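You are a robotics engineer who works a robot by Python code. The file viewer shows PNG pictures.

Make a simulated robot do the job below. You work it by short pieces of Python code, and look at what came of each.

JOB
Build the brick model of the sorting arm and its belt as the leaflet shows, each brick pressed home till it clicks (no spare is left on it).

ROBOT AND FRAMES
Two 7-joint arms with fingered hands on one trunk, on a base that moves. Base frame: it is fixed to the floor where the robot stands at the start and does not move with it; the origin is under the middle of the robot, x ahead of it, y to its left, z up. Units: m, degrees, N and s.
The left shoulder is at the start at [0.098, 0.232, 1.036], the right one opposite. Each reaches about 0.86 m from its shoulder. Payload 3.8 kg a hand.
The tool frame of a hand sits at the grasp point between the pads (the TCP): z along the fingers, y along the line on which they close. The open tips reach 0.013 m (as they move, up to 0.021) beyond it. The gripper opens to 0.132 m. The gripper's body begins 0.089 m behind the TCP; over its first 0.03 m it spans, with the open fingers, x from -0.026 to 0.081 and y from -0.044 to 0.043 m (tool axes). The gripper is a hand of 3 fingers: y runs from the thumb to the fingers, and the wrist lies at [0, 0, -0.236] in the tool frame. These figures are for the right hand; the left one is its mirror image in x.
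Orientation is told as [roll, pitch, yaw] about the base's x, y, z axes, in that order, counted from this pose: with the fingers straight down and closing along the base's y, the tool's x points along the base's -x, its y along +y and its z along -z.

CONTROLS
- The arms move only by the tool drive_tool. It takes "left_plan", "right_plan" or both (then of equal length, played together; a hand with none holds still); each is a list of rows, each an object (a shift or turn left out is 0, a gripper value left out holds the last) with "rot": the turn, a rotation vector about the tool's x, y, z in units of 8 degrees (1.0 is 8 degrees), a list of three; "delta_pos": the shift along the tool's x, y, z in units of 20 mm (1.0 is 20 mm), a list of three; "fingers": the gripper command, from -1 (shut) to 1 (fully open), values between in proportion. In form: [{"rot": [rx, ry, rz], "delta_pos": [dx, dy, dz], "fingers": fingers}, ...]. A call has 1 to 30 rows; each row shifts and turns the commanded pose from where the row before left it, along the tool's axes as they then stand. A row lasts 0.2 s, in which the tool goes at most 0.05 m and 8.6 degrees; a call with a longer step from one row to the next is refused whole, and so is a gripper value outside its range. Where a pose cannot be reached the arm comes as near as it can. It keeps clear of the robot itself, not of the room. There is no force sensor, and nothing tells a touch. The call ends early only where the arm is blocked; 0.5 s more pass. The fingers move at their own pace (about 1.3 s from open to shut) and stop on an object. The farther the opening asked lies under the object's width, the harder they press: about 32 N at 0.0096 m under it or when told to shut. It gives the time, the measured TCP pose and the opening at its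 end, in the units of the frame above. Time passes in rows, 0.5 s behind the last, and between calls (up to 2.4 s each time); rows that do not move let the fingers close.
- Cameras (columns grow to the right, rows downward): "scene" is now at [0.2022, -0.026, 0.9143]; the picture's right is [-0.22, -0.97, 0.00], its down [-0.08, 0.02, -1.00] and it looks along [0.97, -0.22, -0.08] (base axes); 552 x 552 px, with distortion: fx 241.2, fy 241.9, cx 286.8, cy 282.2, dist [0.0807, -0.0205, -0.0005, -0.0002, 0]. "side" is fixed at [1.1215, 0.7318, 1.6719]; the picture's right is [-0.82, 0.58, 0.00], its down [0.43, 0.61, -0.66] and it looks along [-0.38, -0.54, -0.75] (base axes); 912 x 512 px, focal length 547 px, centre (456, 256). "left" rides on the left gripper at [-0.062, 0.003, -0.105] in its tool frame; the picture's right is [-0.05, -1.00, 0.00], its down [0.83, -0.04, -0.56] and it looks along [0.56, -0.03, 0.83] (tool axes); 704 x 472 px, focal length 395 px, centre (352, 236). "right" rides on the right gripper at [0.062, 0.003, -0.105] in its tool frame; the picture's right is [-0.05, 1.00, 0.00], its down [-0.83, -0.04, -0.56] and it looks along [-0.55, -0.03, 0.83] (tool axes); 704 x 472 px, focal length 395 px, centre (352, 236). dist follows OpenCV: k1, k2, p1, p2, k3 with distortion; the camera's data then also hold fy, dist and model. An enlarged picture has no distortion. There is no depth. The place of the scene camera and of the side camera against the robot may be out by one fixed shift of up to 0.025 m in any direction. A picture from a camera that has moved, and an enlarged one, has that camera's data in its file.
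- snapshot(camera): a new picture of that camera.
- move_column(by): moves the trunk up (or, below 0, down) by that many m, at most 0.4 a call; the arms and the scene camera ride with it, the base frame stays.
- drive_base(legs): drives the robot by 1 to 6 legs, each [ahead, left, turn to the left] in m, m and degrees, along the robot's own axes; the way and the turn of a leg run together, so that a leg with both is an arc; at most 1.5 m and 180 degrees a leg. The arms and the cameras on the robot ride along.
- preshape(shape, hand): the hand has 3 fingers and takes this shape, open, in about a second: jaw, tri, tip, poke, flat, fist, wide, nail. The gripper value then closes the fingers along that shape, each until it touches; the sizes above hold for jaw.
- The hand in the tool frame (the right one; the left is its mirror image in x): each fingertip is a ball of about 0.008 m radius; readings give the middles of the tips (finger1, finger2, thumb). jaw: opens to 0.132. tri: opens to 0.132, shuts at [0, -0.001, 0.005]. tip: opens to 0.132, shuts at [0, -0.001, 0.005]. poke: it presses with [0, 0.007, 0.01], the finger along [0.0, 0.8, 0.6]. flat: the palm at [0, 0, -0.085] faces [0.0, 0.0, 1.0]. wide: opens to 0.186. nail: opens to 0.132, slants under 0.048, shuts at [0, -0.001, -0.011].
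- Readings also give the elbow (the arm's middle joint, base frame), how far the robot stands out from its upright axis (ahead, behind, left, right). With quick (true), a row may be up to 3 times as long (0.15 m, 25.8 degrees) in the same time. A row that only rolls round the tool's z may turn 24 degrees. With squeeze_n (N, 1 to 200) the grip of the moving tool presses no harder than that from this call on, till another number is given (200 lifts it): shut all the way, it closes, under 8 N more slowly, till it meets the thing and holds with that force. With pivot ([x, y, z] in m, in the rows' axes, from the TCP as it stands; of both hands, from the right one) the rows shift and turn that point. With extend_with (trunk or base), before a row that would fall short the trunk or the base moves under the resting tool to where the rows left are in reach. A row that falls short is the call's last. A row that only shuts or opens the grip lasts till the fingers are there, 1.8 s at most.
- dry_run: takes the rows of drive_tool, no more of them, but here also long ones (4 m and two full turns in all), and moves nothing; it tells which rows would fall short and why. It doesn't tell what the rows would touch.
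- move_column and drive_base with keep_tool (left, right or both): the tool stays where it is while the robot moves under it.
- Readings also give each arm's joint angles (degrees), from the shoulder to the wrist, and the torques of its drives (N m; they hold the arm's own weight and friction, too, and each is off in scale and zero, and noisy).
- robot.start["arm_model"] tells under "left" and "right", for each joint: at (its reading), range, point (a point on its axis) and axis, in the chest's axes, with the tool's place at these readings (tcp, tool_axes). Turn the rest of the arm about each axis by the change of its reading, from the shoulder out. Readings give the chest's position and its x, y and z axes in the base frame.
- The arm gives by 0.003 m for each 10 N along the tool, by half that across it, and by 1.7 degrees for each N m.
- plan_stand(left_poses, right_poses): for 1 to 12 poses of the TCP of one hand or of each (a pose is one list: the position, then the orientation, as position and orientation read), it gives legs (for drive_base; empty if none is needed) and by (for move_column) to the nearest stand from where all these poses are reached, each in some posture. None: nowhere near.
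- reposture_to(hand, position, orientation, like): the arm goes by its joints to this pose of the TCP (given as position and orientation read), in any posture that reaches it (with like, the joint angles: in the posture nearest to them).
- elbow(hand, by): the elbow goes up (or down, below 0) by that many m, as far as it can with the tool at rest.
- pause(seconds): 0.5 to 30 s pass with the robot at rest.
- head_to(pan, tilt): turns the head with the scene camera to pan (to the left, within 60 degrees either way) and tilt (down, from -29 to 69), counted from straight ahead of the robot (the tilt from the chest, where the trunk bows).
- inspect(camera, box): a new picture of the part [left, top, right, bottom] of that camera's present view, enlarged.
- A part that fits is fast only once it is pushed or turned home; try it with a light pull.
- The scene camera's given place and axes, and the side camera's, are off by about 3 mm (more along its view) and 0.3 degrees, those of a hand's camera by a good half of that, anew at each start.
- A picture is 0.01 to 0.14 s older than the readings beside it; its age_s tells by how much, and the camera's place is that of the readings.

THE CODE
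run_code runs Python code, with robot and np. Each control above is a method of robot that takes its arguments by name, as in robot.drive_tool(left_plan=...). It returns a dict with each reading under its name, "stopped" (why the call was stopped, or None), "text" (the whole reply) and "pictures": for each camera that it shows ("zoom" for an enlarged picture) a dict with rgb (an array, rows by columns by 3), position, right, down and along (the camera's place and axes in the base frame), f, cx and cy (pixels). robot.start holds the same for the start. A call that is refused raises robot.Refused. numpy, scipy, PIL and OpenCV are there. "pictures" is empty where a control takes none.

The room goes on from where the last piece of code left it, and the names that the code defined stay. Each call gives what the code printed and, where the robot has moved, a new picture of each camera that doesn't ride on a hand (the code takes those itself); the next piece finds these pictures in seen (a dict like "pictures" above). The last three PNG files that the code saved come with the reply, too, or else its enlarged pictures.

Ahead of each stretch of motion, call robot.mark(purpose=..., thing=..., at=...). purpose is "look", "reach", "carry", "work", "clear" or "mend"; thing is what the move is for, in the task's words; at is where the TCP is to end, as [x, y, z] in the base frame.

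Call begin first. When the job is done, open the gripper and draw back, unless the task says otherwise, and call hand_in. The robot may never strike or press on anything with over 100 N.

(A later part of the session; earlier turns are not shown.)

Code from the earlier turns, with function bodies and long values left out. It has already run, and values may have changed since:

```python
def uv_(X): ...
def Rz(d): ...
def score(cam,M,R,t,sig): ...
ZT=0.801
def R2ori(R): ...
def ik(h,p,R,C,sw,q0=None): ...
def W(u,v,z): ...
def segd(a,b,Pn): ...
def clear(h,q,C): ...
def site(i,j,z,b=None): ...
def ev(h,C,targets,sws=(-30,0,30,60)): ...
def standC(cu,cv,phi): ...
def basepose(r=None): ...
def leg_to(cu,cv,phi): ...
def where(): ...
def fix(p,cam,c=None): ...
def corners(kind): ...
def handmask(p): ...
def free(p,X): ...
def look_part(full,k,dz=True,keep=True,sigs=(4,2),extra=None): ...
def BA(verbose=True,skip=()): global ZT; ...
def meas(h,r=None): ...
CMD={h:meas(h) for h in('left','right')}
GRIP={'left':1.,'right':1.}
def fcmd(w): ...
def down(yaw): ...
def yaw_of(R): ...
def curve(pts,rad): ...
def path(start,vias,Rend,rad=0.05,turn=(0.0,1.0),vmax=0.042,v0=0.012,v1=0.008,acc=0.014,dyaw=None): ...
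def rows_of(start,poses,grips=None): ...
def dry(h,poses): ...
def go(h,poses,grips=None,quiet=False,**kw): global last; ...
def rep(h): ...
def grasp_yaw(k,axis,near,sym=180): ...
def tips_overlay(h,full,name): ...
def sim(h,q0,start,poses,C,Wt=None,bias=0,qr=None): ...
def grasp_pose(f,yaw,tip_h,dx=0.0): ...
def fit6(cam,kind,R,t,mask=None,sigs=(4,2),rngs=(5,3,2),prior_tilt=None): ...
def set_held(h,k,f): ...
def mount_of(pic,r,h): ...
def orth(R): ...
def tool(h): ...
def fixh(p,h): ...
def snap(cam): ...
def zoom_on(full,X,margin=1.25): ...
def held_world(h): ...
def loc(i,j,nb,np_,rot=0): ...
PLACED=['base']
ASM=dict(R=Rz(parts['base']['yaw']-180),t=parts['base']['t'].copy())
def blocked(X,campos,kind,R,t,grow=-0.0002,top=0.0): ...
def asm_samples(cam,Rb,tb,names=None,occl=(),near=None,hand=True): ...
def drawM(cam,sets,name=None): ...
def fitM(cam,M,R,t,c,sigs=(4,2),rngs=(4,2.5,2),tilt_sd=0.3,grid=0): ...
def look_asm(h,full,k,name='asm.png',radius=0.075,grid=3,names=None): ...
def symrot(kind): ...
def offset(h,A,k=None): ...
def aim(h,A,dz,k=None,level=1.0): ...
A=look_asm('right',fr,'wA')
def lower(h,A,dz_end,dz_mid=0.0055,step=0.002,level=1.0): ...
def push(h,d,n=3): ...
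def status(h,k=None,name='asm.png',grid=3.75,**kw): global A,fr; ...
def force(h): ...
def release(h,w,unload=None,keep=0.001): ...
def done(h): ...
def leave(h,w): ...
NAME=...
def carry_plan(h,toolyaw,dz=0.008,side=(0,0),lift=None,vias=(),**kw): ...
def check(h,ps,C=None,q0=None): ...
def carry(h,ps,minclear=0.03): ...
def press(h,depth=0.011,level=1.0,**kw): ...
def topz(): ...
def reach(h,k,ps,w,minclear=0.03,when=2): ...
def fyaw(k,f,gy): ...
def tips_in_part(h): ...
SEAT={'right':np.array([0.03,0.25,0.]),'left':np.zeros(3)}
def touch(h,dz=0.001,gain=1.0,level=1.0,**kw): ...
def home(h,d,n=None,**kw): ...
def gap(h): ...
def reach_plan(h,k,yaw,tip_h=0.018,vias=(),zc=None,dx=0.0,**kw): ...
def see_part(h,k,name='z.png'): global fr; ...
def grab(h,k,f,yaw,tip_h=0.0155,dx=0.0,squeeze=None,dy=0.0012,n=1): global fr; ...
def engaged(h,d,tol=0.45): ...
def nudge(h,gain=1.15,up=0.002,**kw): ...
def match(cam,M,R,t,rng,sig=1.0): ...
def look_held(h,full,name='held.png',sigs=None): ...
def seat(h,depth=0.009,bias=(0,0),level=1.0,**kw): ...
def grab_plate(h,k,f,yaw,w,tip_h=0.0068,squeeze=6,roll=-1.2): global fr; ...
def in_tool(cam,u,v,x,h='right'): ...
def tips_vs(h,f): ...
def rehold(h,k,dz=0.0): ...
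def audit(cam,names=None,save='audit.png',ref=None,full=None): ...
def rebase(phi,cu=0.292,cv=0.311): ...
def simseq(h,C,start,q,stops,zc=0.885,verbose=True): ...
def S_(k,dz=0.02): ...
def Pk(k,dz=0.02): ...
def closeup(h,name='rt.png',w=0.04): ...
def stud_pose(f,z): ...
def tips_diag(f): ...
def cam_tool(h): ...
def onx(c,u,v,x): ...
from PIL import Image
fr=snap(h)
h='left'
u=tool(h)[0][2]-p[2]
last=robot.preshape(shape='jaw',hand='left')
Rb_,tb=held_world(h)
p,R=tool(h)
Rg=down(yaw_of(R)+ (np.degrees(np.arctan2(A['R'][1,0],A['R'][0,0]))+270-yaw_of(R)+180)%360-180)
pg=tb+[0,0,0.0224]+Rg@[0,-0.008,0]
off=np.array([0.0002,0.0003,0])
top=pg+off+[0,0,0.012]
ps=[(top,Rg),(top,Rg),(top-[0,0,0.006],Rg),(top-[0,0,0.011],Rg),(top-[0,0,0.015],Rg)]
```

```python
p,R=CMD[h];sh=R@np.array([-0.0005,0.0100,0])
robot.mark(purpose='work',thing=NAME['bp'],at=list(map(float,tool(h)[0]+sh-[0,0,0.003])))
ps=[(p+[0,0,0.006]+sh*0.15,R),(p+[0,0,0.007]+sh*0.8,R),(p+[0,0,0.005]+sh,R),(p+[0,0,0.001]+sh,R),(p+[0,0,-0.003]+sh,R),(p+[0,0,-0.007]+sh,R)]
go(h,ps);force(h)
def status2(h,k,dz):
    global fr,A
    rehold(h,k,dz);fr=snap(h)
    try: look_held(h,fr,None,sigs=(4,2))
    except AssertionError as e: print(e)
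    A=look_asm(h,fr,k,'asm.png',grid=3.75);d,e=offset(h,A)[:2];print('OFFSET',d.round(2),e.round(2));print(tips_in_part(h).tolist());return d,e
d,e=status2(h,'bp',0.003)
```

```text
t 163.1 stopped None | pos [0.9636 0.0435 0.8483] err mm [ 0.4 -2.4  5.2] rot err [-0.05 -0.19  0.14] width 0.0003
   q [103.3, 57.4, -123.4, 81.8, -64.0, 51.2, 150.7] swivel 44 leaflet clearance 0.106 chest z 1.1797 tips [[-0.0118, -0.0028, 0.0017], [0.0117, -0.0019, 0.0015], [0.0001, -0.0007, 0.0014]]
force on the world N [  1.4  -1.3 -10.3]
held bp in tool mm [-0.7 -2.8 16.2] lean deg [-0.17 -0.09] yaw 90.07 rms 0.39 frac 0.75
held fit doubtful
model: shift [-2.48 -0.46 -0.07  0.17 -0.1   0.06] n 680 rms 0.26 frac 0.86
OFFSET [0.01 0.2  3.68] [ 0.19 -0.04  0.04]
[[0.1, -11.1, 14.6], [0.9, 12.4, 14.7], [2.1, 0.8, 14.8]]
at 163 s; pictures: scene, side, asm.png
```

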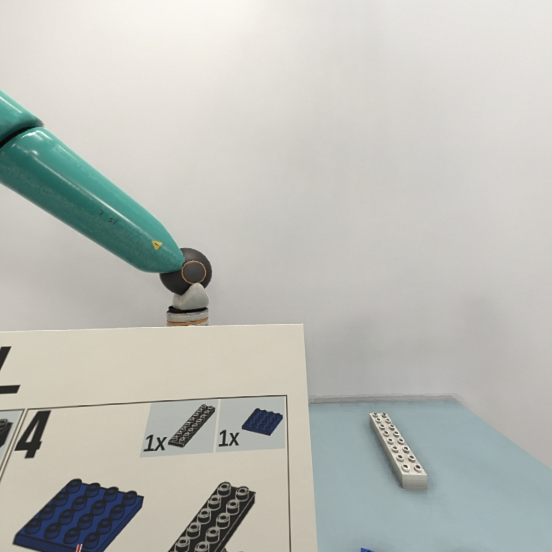

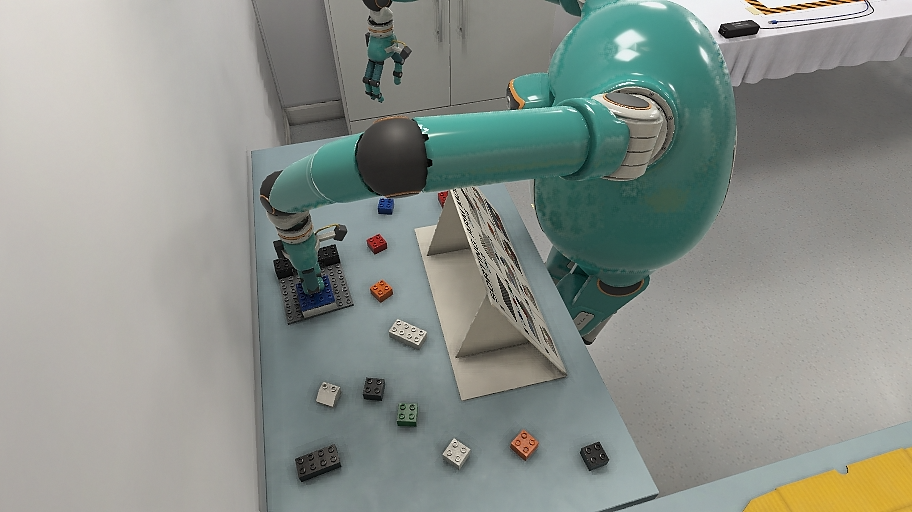

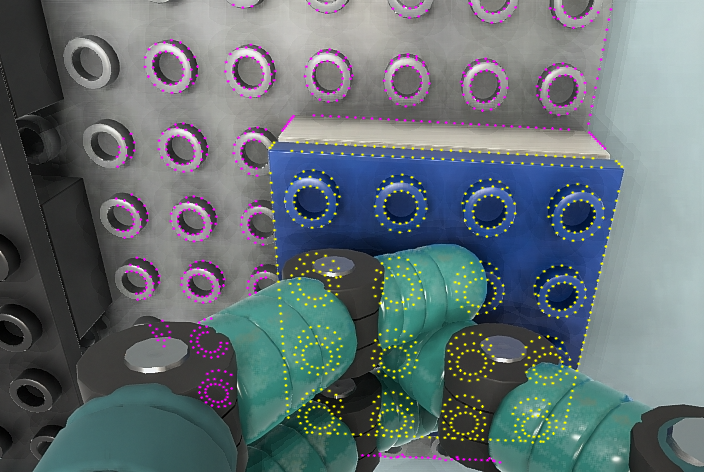

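```python
go(h,push(h,0.016,5));force(h);d,e=status2(h,'bp',0.001)
```

```text
t 164.5 stopped None | pos [0.9634 0.0428 0.8459] err mm [ 0.2 -3.1 18.8] rot err [-0.22 -0.46  0.24] width 0.0003
   q [102.7, 56.9, -123.3, 81.1, -64.2, 50.8, 150.7] swivel 44 leaflet clearance 0.106 chest z 1.1808 tips [[-0.0118, -0.0028, 0.0017], [0.0117, -0.0019, 0.0015], [0.0003, -0.0015, 0.0005]]
force on the world N [  1.9  -6.5 -40.3]
held bp in tool mm [-0.8 -3.4 15.6] lean deg [-0.3   2.46] yaw 90.16 rms 0.42 frac 0.74
held fit doubtful
model: shift [-1.68 -0.7   0.29  0.2  -0.06  0.08] n 687 rms 0.27 frac 0.87
OFFSET [-0.02  0.18  1.74] [0.65 2.43 0.03]
[[0.0, -10.9, 14.0], [0.9, 12.6, 14.1], [1.3, 1.2, 15.1]]
at 165 s; pictures: scene, side, asm.png
```

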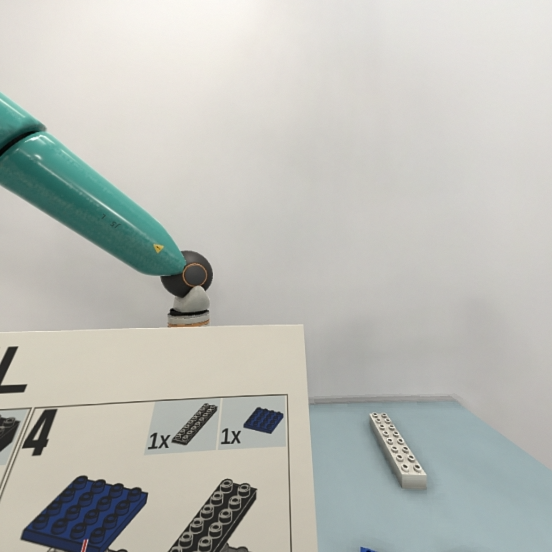

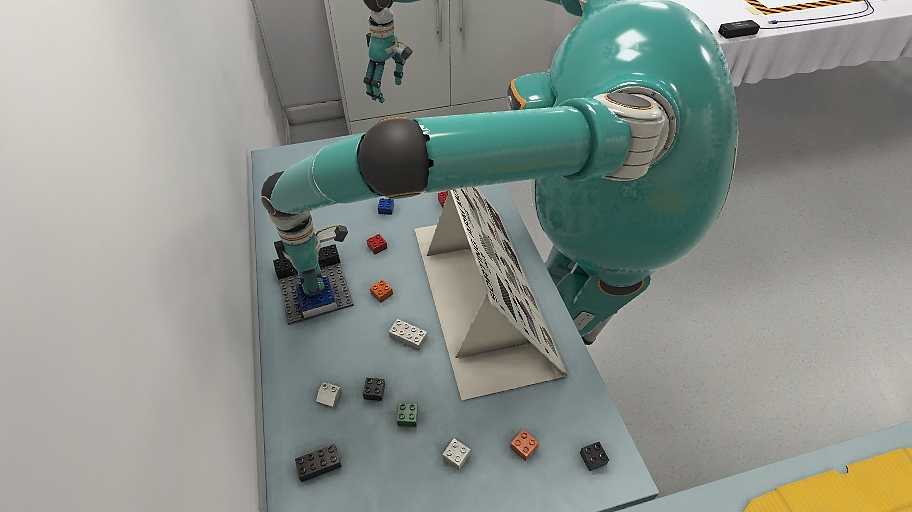

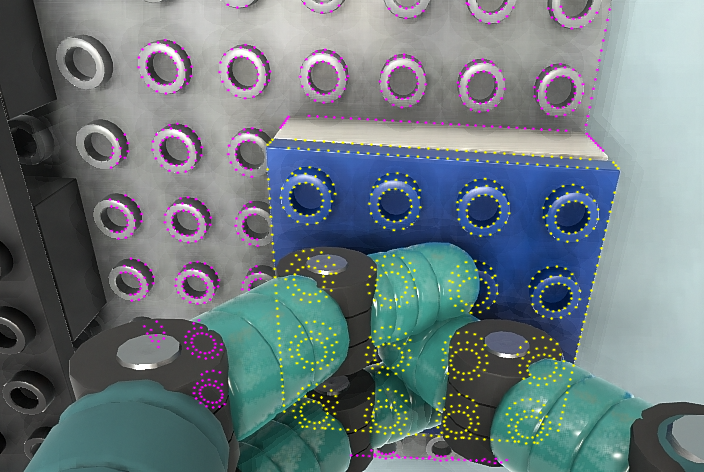

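```python
p,R=CMD[h];Ai=A['R'][:,0]
go(h,[(p-Ai*0.002-[0,0,0.003],R),(p-Ai*0.003-[0,0,0.006],R)]);force(h);d,e=status2(h,'bp',0.001)
```

```text
t 165.6 stopped stopped in row 2 (left hand): the arm was blocked; the commanded pose is now the measured one | pos [0.9659 0.0424 0.8471] err mm [ 1.9 -6.4 26. ] rot err [-0.78 -0.62  0.14] width 0.0003
   q [103.5, 57.7, -123.3, 82.1, -64.8, 50.5, 151.2] swivel 44 leaflet clearance 0.106 chest z 1.1801 tips [[-0.0121, -0.0014, 0.0033], [0.0124, -0.0005, 0.003], [0.0, -0.0011, 0.0015]]
force on the world N [ 0.3 -2.8 -6.9]
held bp in tool mm [-1.2 -1.6 17.2] lean deg [-0.26  2.7 ] yaw 90.64 rms 0.38 frac 0.73
held fit doubtful
model: shift [ 0.14  2.44  0.1   0.24 -0.12 -0.35] n 640 rms 0.28 frac 0.89
OFFSET [0.02 0.22 1.78] [ 0.83  2.28 -0.05]
[[-0.4, -10.8, 13.9], [0.2, 13.7, 14.1], [-0.3, 1.3, 15.7]]
at 166 s; pictures: scene, side, asm.png
```

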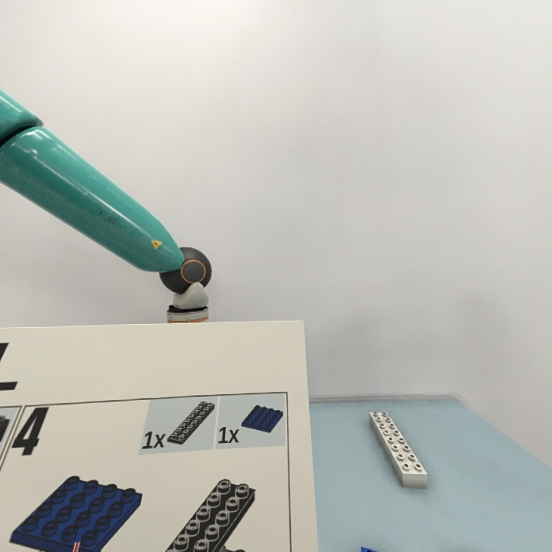

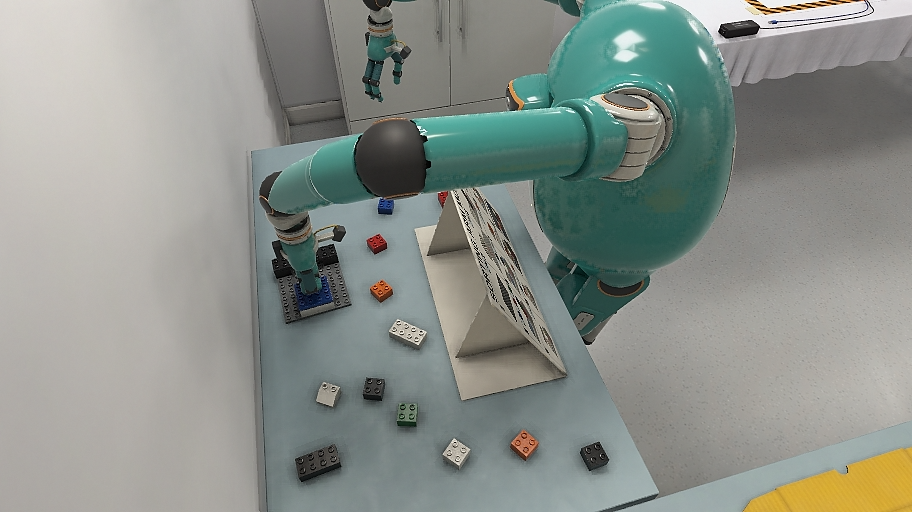

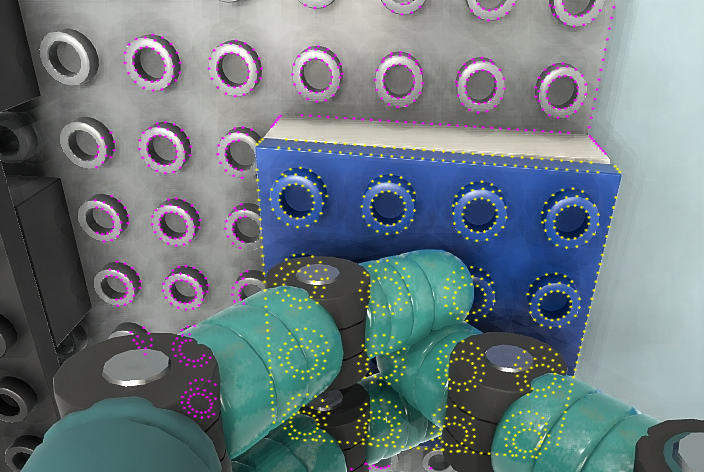

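```python
CMD[h]=meas(h)
ASM.update(R=Rz(np.degrees(np.arctan2(A['R'][1,0],A['R'][0,0]))),t=A['t'].copy())
p,R=CMD[h];R=down(yaw_of(R));Ai=A['R'][:,0];Aj=A['R'][:,1];sh=-Ai*0.0155-Aj*0.001
robot.mark(purpose='work',thing=NAME['bp'],at=list(map(float,p+sh-[0,0,0.002])))
ps=[(p+[0,0,0.006]+sh*0.1,R),(p+[0,0,0.009]+sh*0.6,R),(p+[0,0,0.007]+sh,R),(p+[0,0,0.002]+sh,R)]+[(p+[0,0,-z]+sh,R) for z in (0.002,0.006,0.010,0.014,0.017)]
go(h,ps);force(h);d,e=status2(h,'bp',0.0005)
```

```text
t 167.9 stopped None | pos [0.9708 0.0564 0.844 ] err mm [ 1.8 -1.2 13.9] rot err [-0.17 -0.27  0.2 ] width 0.0003
   q [102.0, 58.6, -123.1, 81.3, -64.5, 50.9, 149.3] swivel 44 leaflet clearance 0.105 chest z 1.1805 tips [[-0.0116, -0.0038, 0.0007], [0.0123, -0.004, 0.0011], [-0.0003, -0.0017, 0.0005]]
force on the world N [  1.2  -6.6 -37.3]
held bp in tool mm [-1.1 11.8 15.3] lean deg [-0.58 -0.44] yaw 90.39 rms 0.39 frac 0.73
held fit doubtful
model: shift [-1.13  0.48  0.03  0.14 -0.09  0.21] n 688 rms 0.26 frac 0.83
OFFSET [0.03 0.24 0.33] [ 0.77 -0.42  0.08]
[[-15.5, -10.5, 14.9], [-15.8, 13.4, 14.2], [-13.4, 0.9, 14.9]]
at 168 s; pictures: scene, side, asm.png
```

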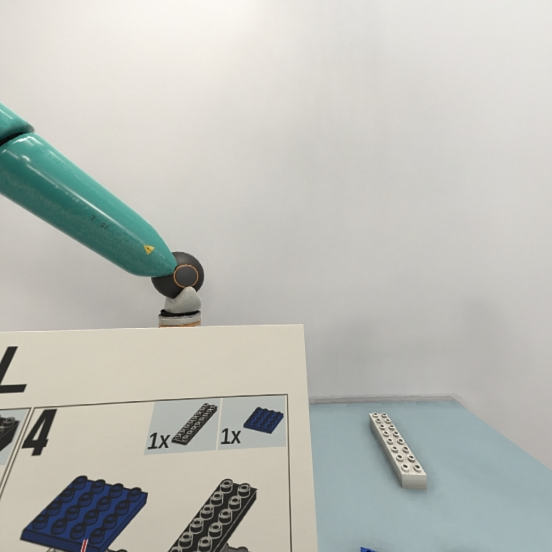

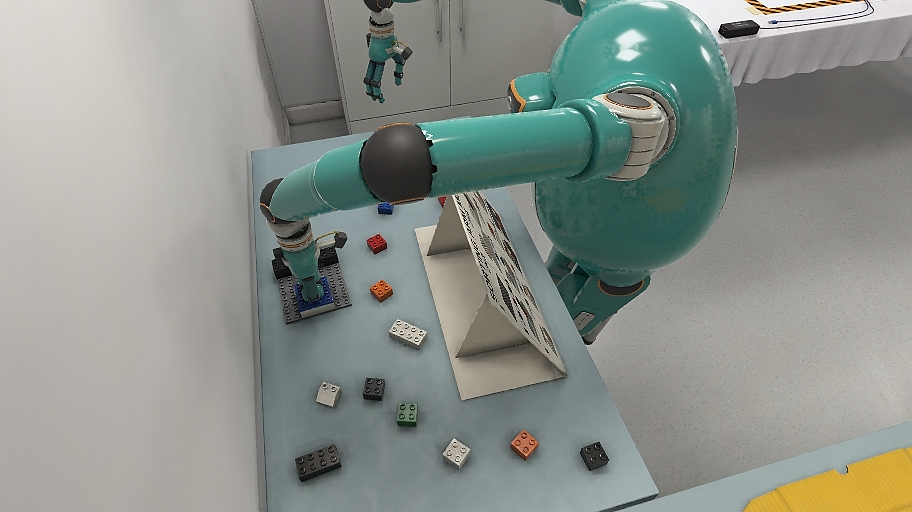

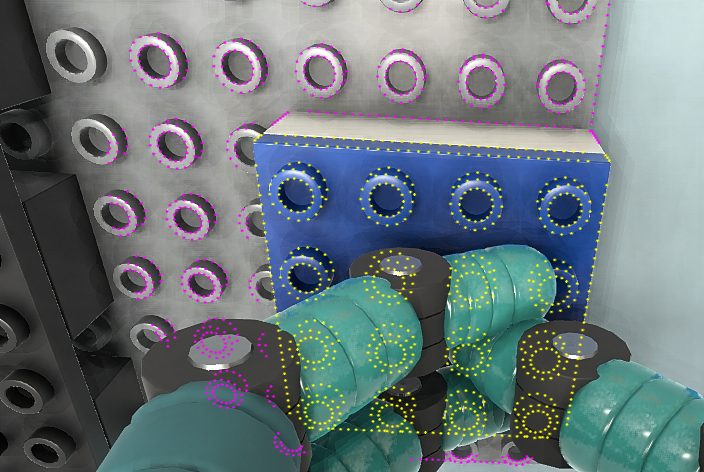

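```python
ASM.update(R=Rz(np.degrees(np.arctan2(A['R'][1,0],A['R'][0,0]))),t=A['t'].copy())
PLACED.append('bp')
try: r_=audit('side')
finally: PLACED.pop()
```

```text
base [ 9.560e-01 -6.000e-04  8.001e-01] yaw -104.99 rms 0.18 frac 0.87
  wA     height 0.29 mm, lean -0.38 0.01 deg, n 56, frac 0.95
  wB     height 0.30 mm, lean -0.73 0.08 deg, n 82, frac 0.94
  k3     height 0.82 mm, lean 0.15 -1.51 deg, n 59, frac 0.92
  k2     height 0.61 mm, lean -0.02 -1.11 deg, n 50, frac 0.16
  k1     height 0.82 mm, lean -0.37 -1.47 deg, n 52, frac 0.98
  kp     height 0.28 mm, lean 0.01 0.75 deg, n 840, frac 0.41
  bp     height 0.15 mm, lean -0.07 -0.46 deg, n 786, frac 0.61
at 168 s; pictures: audit.png
```

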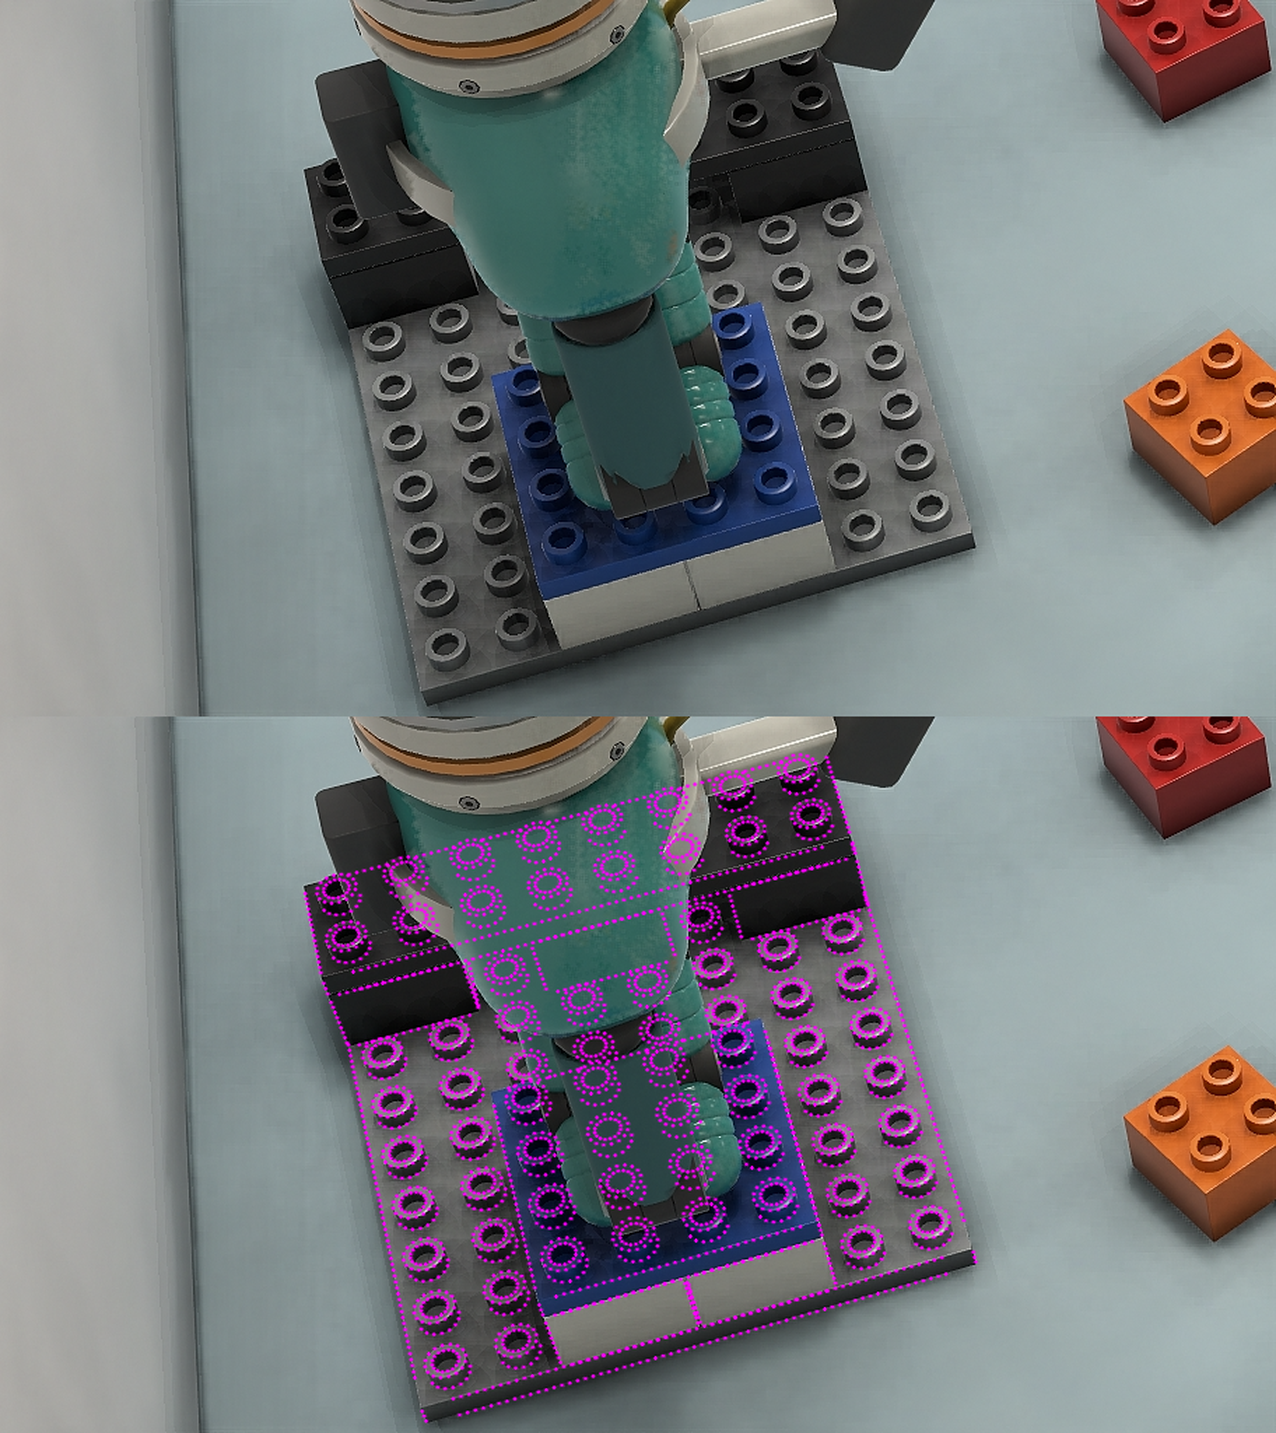

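```python
fr=snap('left')
P=np.array([[-82,-32,25.6],[-14,-32,25.6],[-82,-32,33],[-14,-32,18]])*1e-3@A['R'].T+A['t']
z=zoom_on(fr,P,1.02);Image.fromarray(z['rgb']).resize((1408,944),Image.LANCZOS).save('seam.png')
```

```text
at 168 s; pictures: seam.png
```

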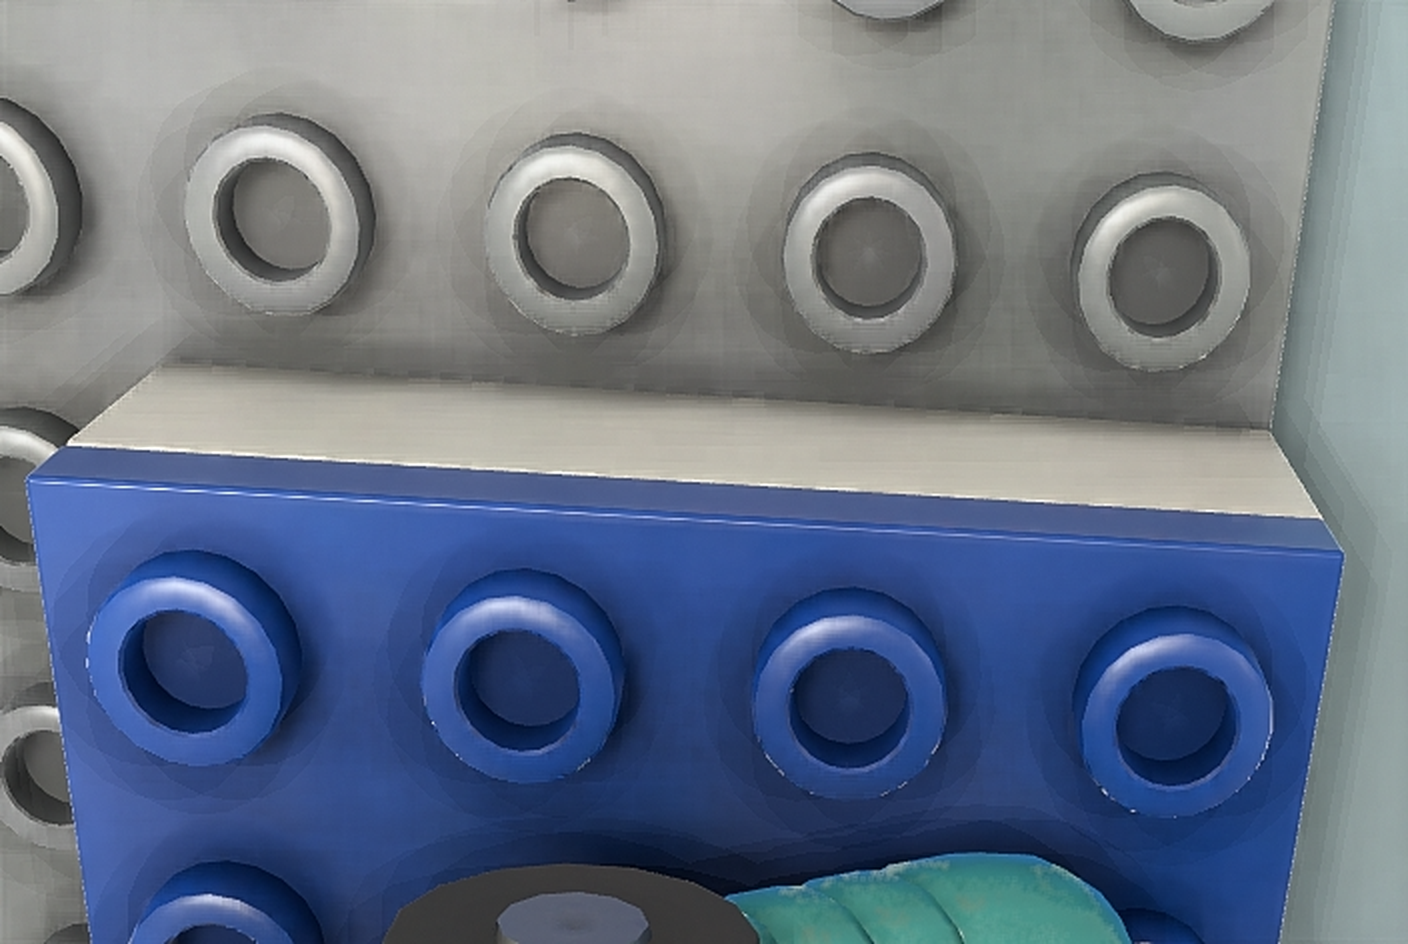

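```python
p,R=CMD[h];pm=tool(h)[0];Ai=A['R'][:,0];Aj=A['R'][:,1];sh=Ai*0.0300-Aj*0.0005
z0=pm[2]-p[2]   # unload
robot.mark(purpose='work',thing=NAME['bp'],at=list(map(float,pm+sh)))
q=p+[0,0,z0]
ps=[(p+[0,0,z0*0.5],R),(q+[0,0,0.002],R),(q+[0,0,0.009]+sh*0.15,R),(q+[0,0,0.011]+sh*0.55,R),(q+[0,0,0.009]+sh*0.92,R),(q+[0,0,0.004]+sh,R)]+[(q+[0,0,-z]+sh,R) for z in (0.000,0.004,0.008,0.012,0.015)]
go(h,ps);force(h);d,e=status2(h,'bp',0.0)
P=np.array([[-82,-32,25.6],[-14,-32,25.6],[-82,-32,33],[-14,-32,18]])*1e-3@A['R'].T+A['t']
z=zoom_on(fr,P,1.02);Image.fromarray(z['rgb']).resize((1408,944),Image.LANCZOS).save('seam.png')
```

```text
t 170.6 stopped None | pos [0.9609 0.0248 0.8437] err mm [ 0.2 -4.  15. ] rot err [ 0.02 -0.32  0.2 ] width 0.0003
   q [101.7, 54.0, -121.7, 77.7, -63.4, 52.4, 150.8] swivel 44 leaflet clearance 0.101 chest z 1.1803 tips [[-0.012, -0.008, -0.0019], [0.0126, -0.0092, -0.0014], [-0.0003, 0.0022, 0.0]]
force on the world N [  3.1  -3.4 -36.2]
held bp in tool mm [ -1.1 -18.5  15.3] lean deg [-0.09 -0.26] yaw 90.14 rms 0.35 frac 0.76
held fit doubtful
model: shift [ 2.06 -0.93 -0.61  0.17  0.06  0.32] n 663 rms 0.32 frac 0.92
OFFSET [0.03 0.1  0.15] [ 0.24 -0.2   0.02]
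[[10.6, -10.9, 17.1], [9.3, 13.7, 16.6], [20.7, 0.9, 15.2]]
at 171 s; pictures: scene, side, asm.png, seam.png
```

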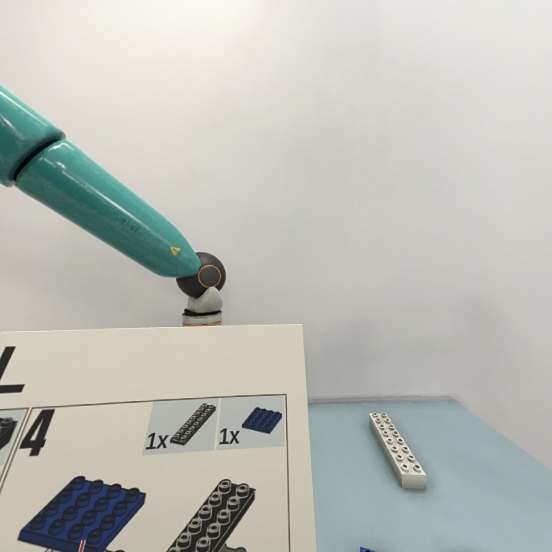

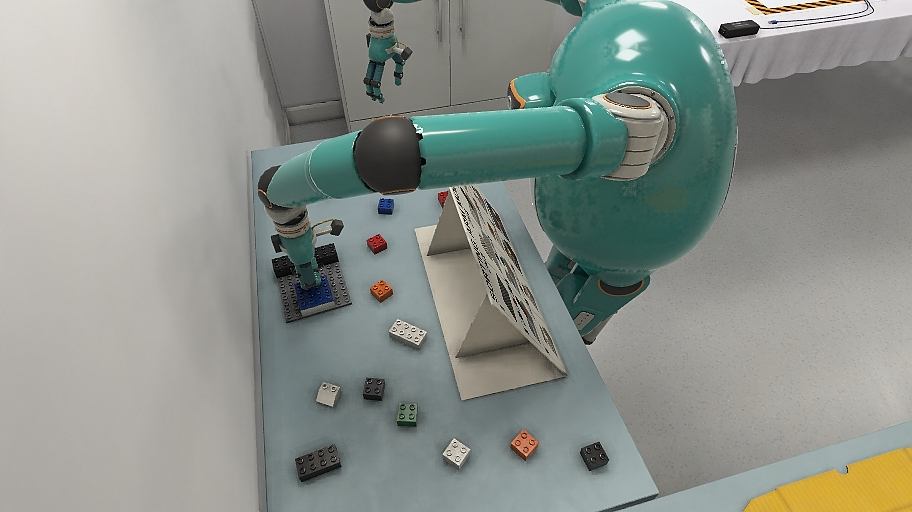

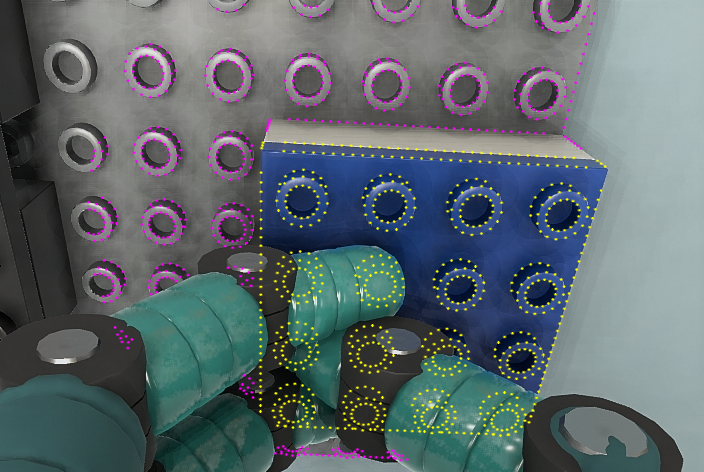

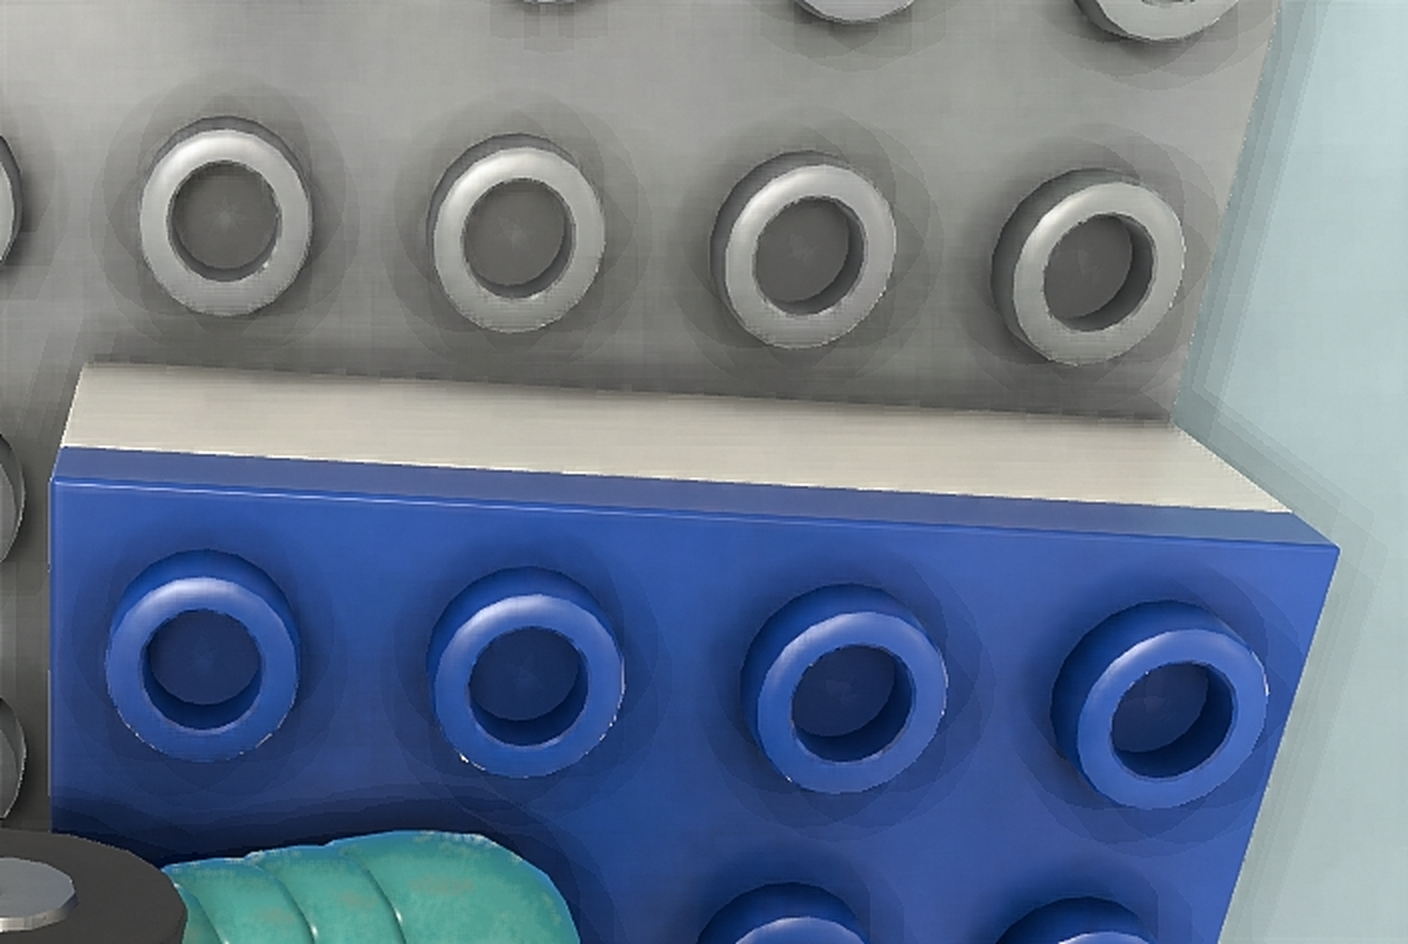

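```python
SEAT['left']=np.array([0.02,0.18,0.0])
done(h)
def unload(h,keep=0.0):
    p,R=CMD[h];u=tool(h)[0][2]-p[2]-keep
    return [(p+[0,0,u*s],R) for s in (0.5,1)]
pre=unload(h);c0=CMD[h];CMD[h]=pre[-1]
gy=grasp_yaw('blue',0,140,90);ps=pre+reach_plan(h,'blue',gy);CMD[h]=c0
print(gy,[ (np.round(uv_(p[0]),3).tolist(),round(p[0][2],3),round(yaw_of(p[1]))) for p in ps])
f=reach(h,'blue',ps,0.056,when=5)
```

```text
139.6867660082671 [([0.893, 0.356, 0.836], np.float64(0.836), 165), ([0.893, 0.356, 0.843], np.float64(0.843), 165), ([0.892, 0.355, 0.856], np.float64(0.856), 165), ([0.883, 0.345, 0.874], np.float64(0.874), 165), ([0.861, 0.319, 0.876], np.float64(0.876), 162), ([0.834, 0.288, 0.876], np.float64(0.876), 158), ([0.806, 0.257, 0.876], np.float64(0.876), 153), ([0.779, 0.226, 0.876], np.float64(0.876), 147), ([0.752, 0.195, 0.876], np.float64(0.876), 143), ([0.726, 0.165, 0.875], np.float64(0.875), 140), ([0.713, 0.151, 0.854], np.float64(0.854), 140), ([0.713, 0.151, 0.834], np.float64(0.834), 140), ([0.713, 0.151, 0.825], np.float64(0.825), 140)]
13 rows; min clearance 0.057; swivel [43. 42. 42. 41. 42. 42.] end q [ 110.   28. -117.   87.  -70.   50.  164.]
every row is in reach
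t 173.7 stopped None | pos [ 0.7216 -0.101   0.822 ] err mm [-0.1  1.  -2.8] rot err [0.27 0.16 0.01] width 0.0551
   q [108.3, 26.9, -118.3, 87.3, -70.4, 48.5, 164.7] swivel 42 leaflet clearance 0.052 chest z 1.1804 tips [[-0.012, 0.0355, 0.0062], [0.0117, 0.0362, 0.0053], [0.0003, -0.0368, 0.0044]]
seen blue [-1.3 -0.2  0.2] yaw -0.20 rms 0.47 frac 0.96 in tool [-0.4  1.6 19.7]
at 174 s; pictures: scene, side, z.png
```

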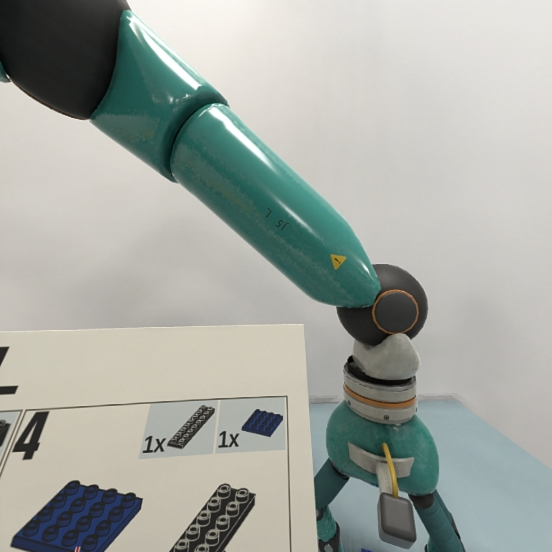

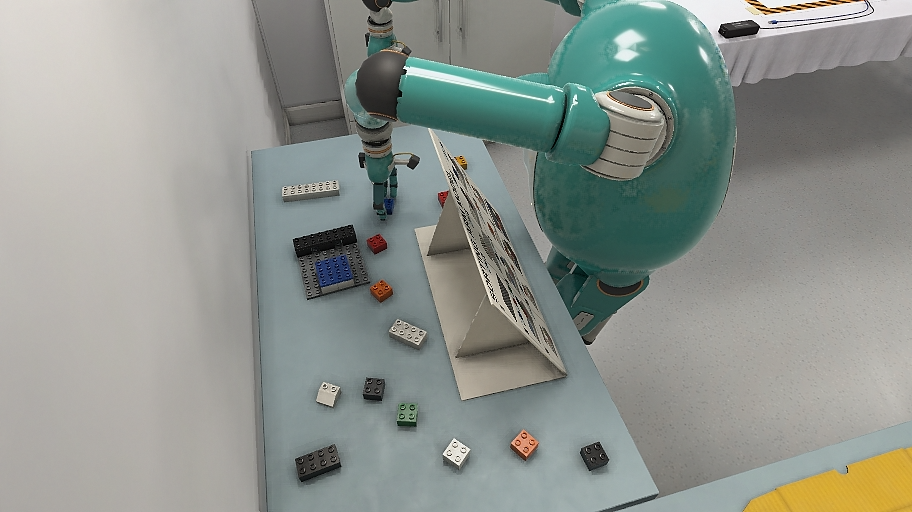

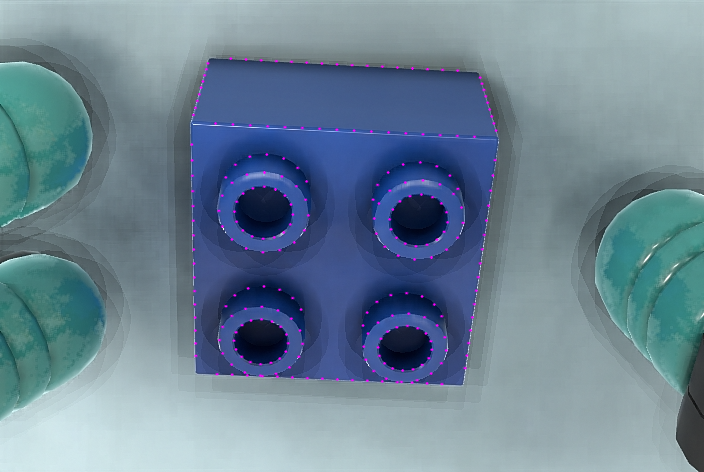

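```python
r_=audit('side',save=None)
grab(h,'blue',f,fyaw('blue',f,gy))
d,e=carry(h,carry_plan(h,166,dz=0.0075))
```

```text
base [0.9601 0.015  0.821 ] yaw -105.30 rms 0.24 frac 0.25
  wA     height 0.25 mm, lean 0.00 0.00 deg, n 50, frac 0.00
  wB     height -150.12 mm, lean -0.00 -0.00 deg, n 82, frac 0.00
  k3     height 2.25 mm, lean 0.00 0.00 deg, n 59, frac 0.00
  k2     height 0.03 mm, lean 0.69 -0.55 deg, n 50, frac 0.28
  k1     height -2.18 mm, lean 0.27 2.74 deg, n 52, frac 0.37
  kp     height -0.41 mm, lean 0.07 0.22 deg, n 840, frac 0.21
  bp     height 3.14 mm, lean 0.12 -0.05 deg, n 786, frac 0.19
t 175.8 stopped None | pos [ 0.7194 -0.1036  0.821 ] err mm [-0.2  0.2 -4.6] rot err [ 0.44  0.09 -0.13] width 0.0261
   q [108.6, 26.3, -118.4, 87.4, -70.9, 48.3, 165.2] swivel 43 leaflet clearance 0.049 chest z 1.1804 tips [[-0.012, 0.0192, 0.0047], [0.0119, 0.0205, 0.0048], [0.0001, -0.0221, 0.0032]]
held blue in tool mm [ 0.1 -0.6 18.9] lean deg [-0.31  1.1 ] yaw -179.79 rms 0.33 frac 0.96
tips [[11.9, 19.6, 14.7], [-12.0, 20.8, 14.4], [-0.0, -21.8, 15.3]]
11 rows; min clearance 0.051; swivel [43. 42. 41. 40. 40.] end q [  97.   39. -114.   49.  -56.   64.  140.]
every row is in reach
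t 178.4 stopped None | pos [ 0.9898 -0.0622  0.8556] err mm [ 2.4  0.1 -4.7] rot err [0.15 0.16 0.11] width 0.026
   q [96.4, 38.7, -113.4, 47.4, -56.3, 64.8, 139.3] swivel 39 leaflet clearance 0.068 chest z 1.1804 tips [[-0.012, 0.0192, 0.0047], [0.0119, 0.0205, 0.0048], [0.0001, -0.0221, 0.0032]]
held blue in tool mm [ 0.3 -0.6 19. ] lean deg [-0.38  1.14] yaw -179.81 rms 0.27 frac 0.98
model: shift [-4.72 -1.92 -0.73  0.19  0.04 -1.11] n 940 rms 0.44 frac 0.18
OFFSET mm [3.69 3.04 2.96] deg [-0.31  0.1   1.25] | base at [0.9538 0.0023 0.801 ] yaw -105.83
at 178 s; pictures: scene, side, held.png, asm.png
```

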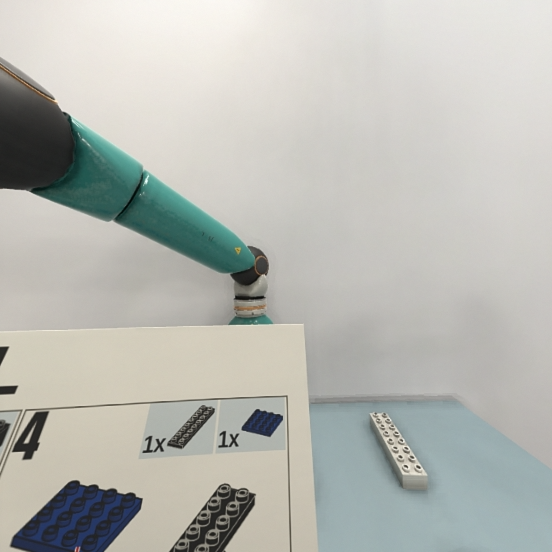

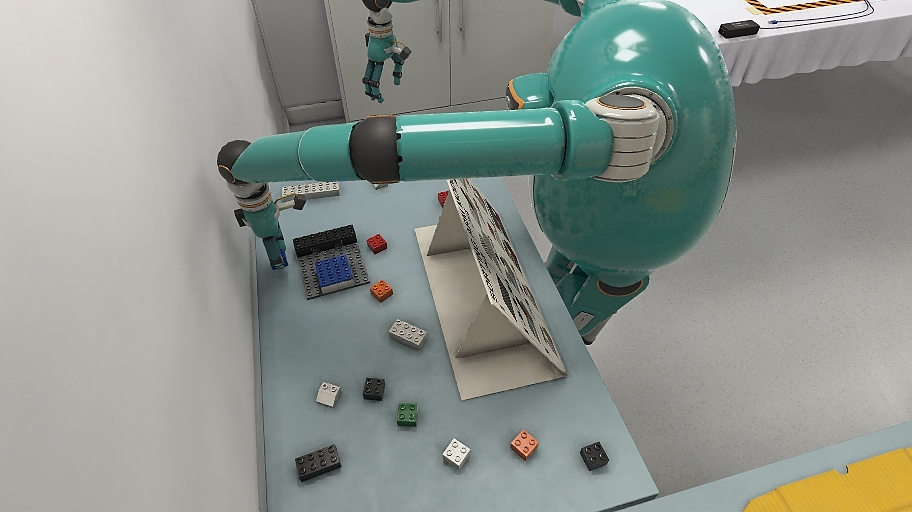

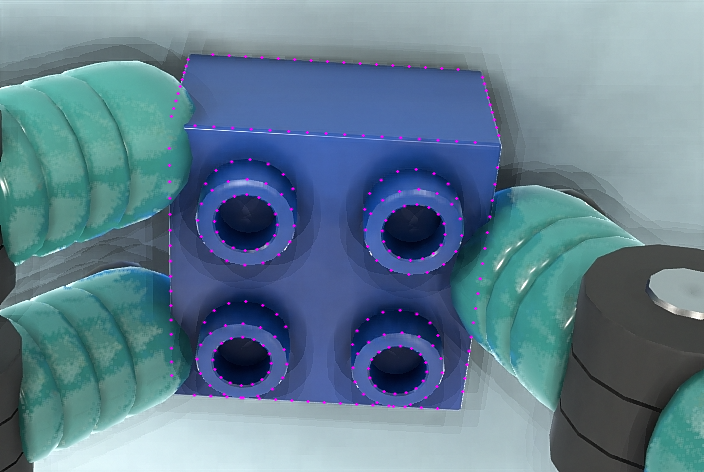

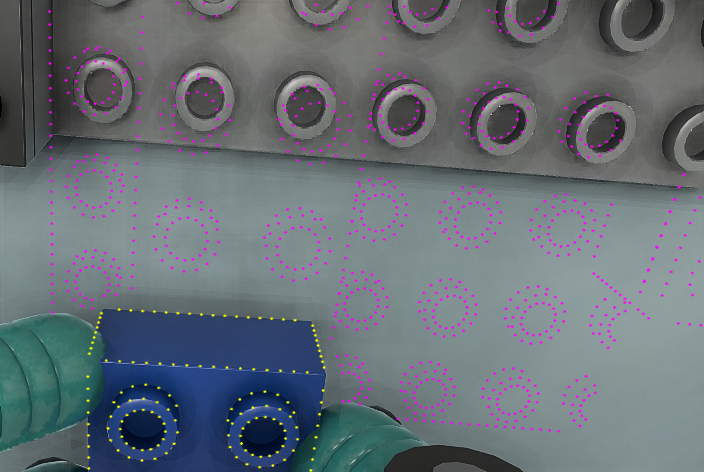

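```python
s=snap('side');ASM0=dict(R=ASM['R'].copy(),t=ASM['t'].copy())
print('ASM before',ASM['t'],uv_(ASM['t']))
c=ASM['t']+np.array([-0.05,-0.04,0])
z=zoom_on(s,c+np.array([[0.1,0.1,0],[-0.1,-0.1,0],[0.1,-0.1,0.04],[-0.1,0.1,0]]),1.0)
Image.fromarray(z['rgb']).resize((1368,768),Image.LANCZOS).save('s1.png')
best=[]
M,_=asm_samples(z,ASM['R'],c,None,hand=False)
for dx in np.arange(-0.08,-0.0,0.002):
    for dy in np.arange(-0.08,0.0,0.002):
        for yw in (-3,0,3):
            t=np.r_[ASM['t'][:2]+[dx,dy],ZT];best.append((score(z,M[::5],Rz(yw)@ASM['R'],t,3),dx,dy,yw))
best.sort(reverse=True);print(best[:5])
```

```text
ASM before [ 0.9532619  -0.00335371  0.80184758] [0.897 0.323 0.802]
[(np.float64(2.482304830910718), np.float64(-0.05599999999999998), np.float64(-0.025999999999999954), 0), (np.float64(2.4818367488495197), np.float64(-0.05399999999999998), np.float64(-0.025999999999999954), 0), (np.float64(2.286983453586619), np.float64(-0.05599999999999998), np.float64(-0.025999999999999954), -3), (np.float64(2.26964726003097), np.float64(-0.05599999999999998), np.float64(-0.027999999999999955), 0), (np.float64(2.268595308409233), np.float64(-0.05399999999999998), np.float64(-0.023999999999999952), 0)]
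at 178 s; pictures: s1.png
```

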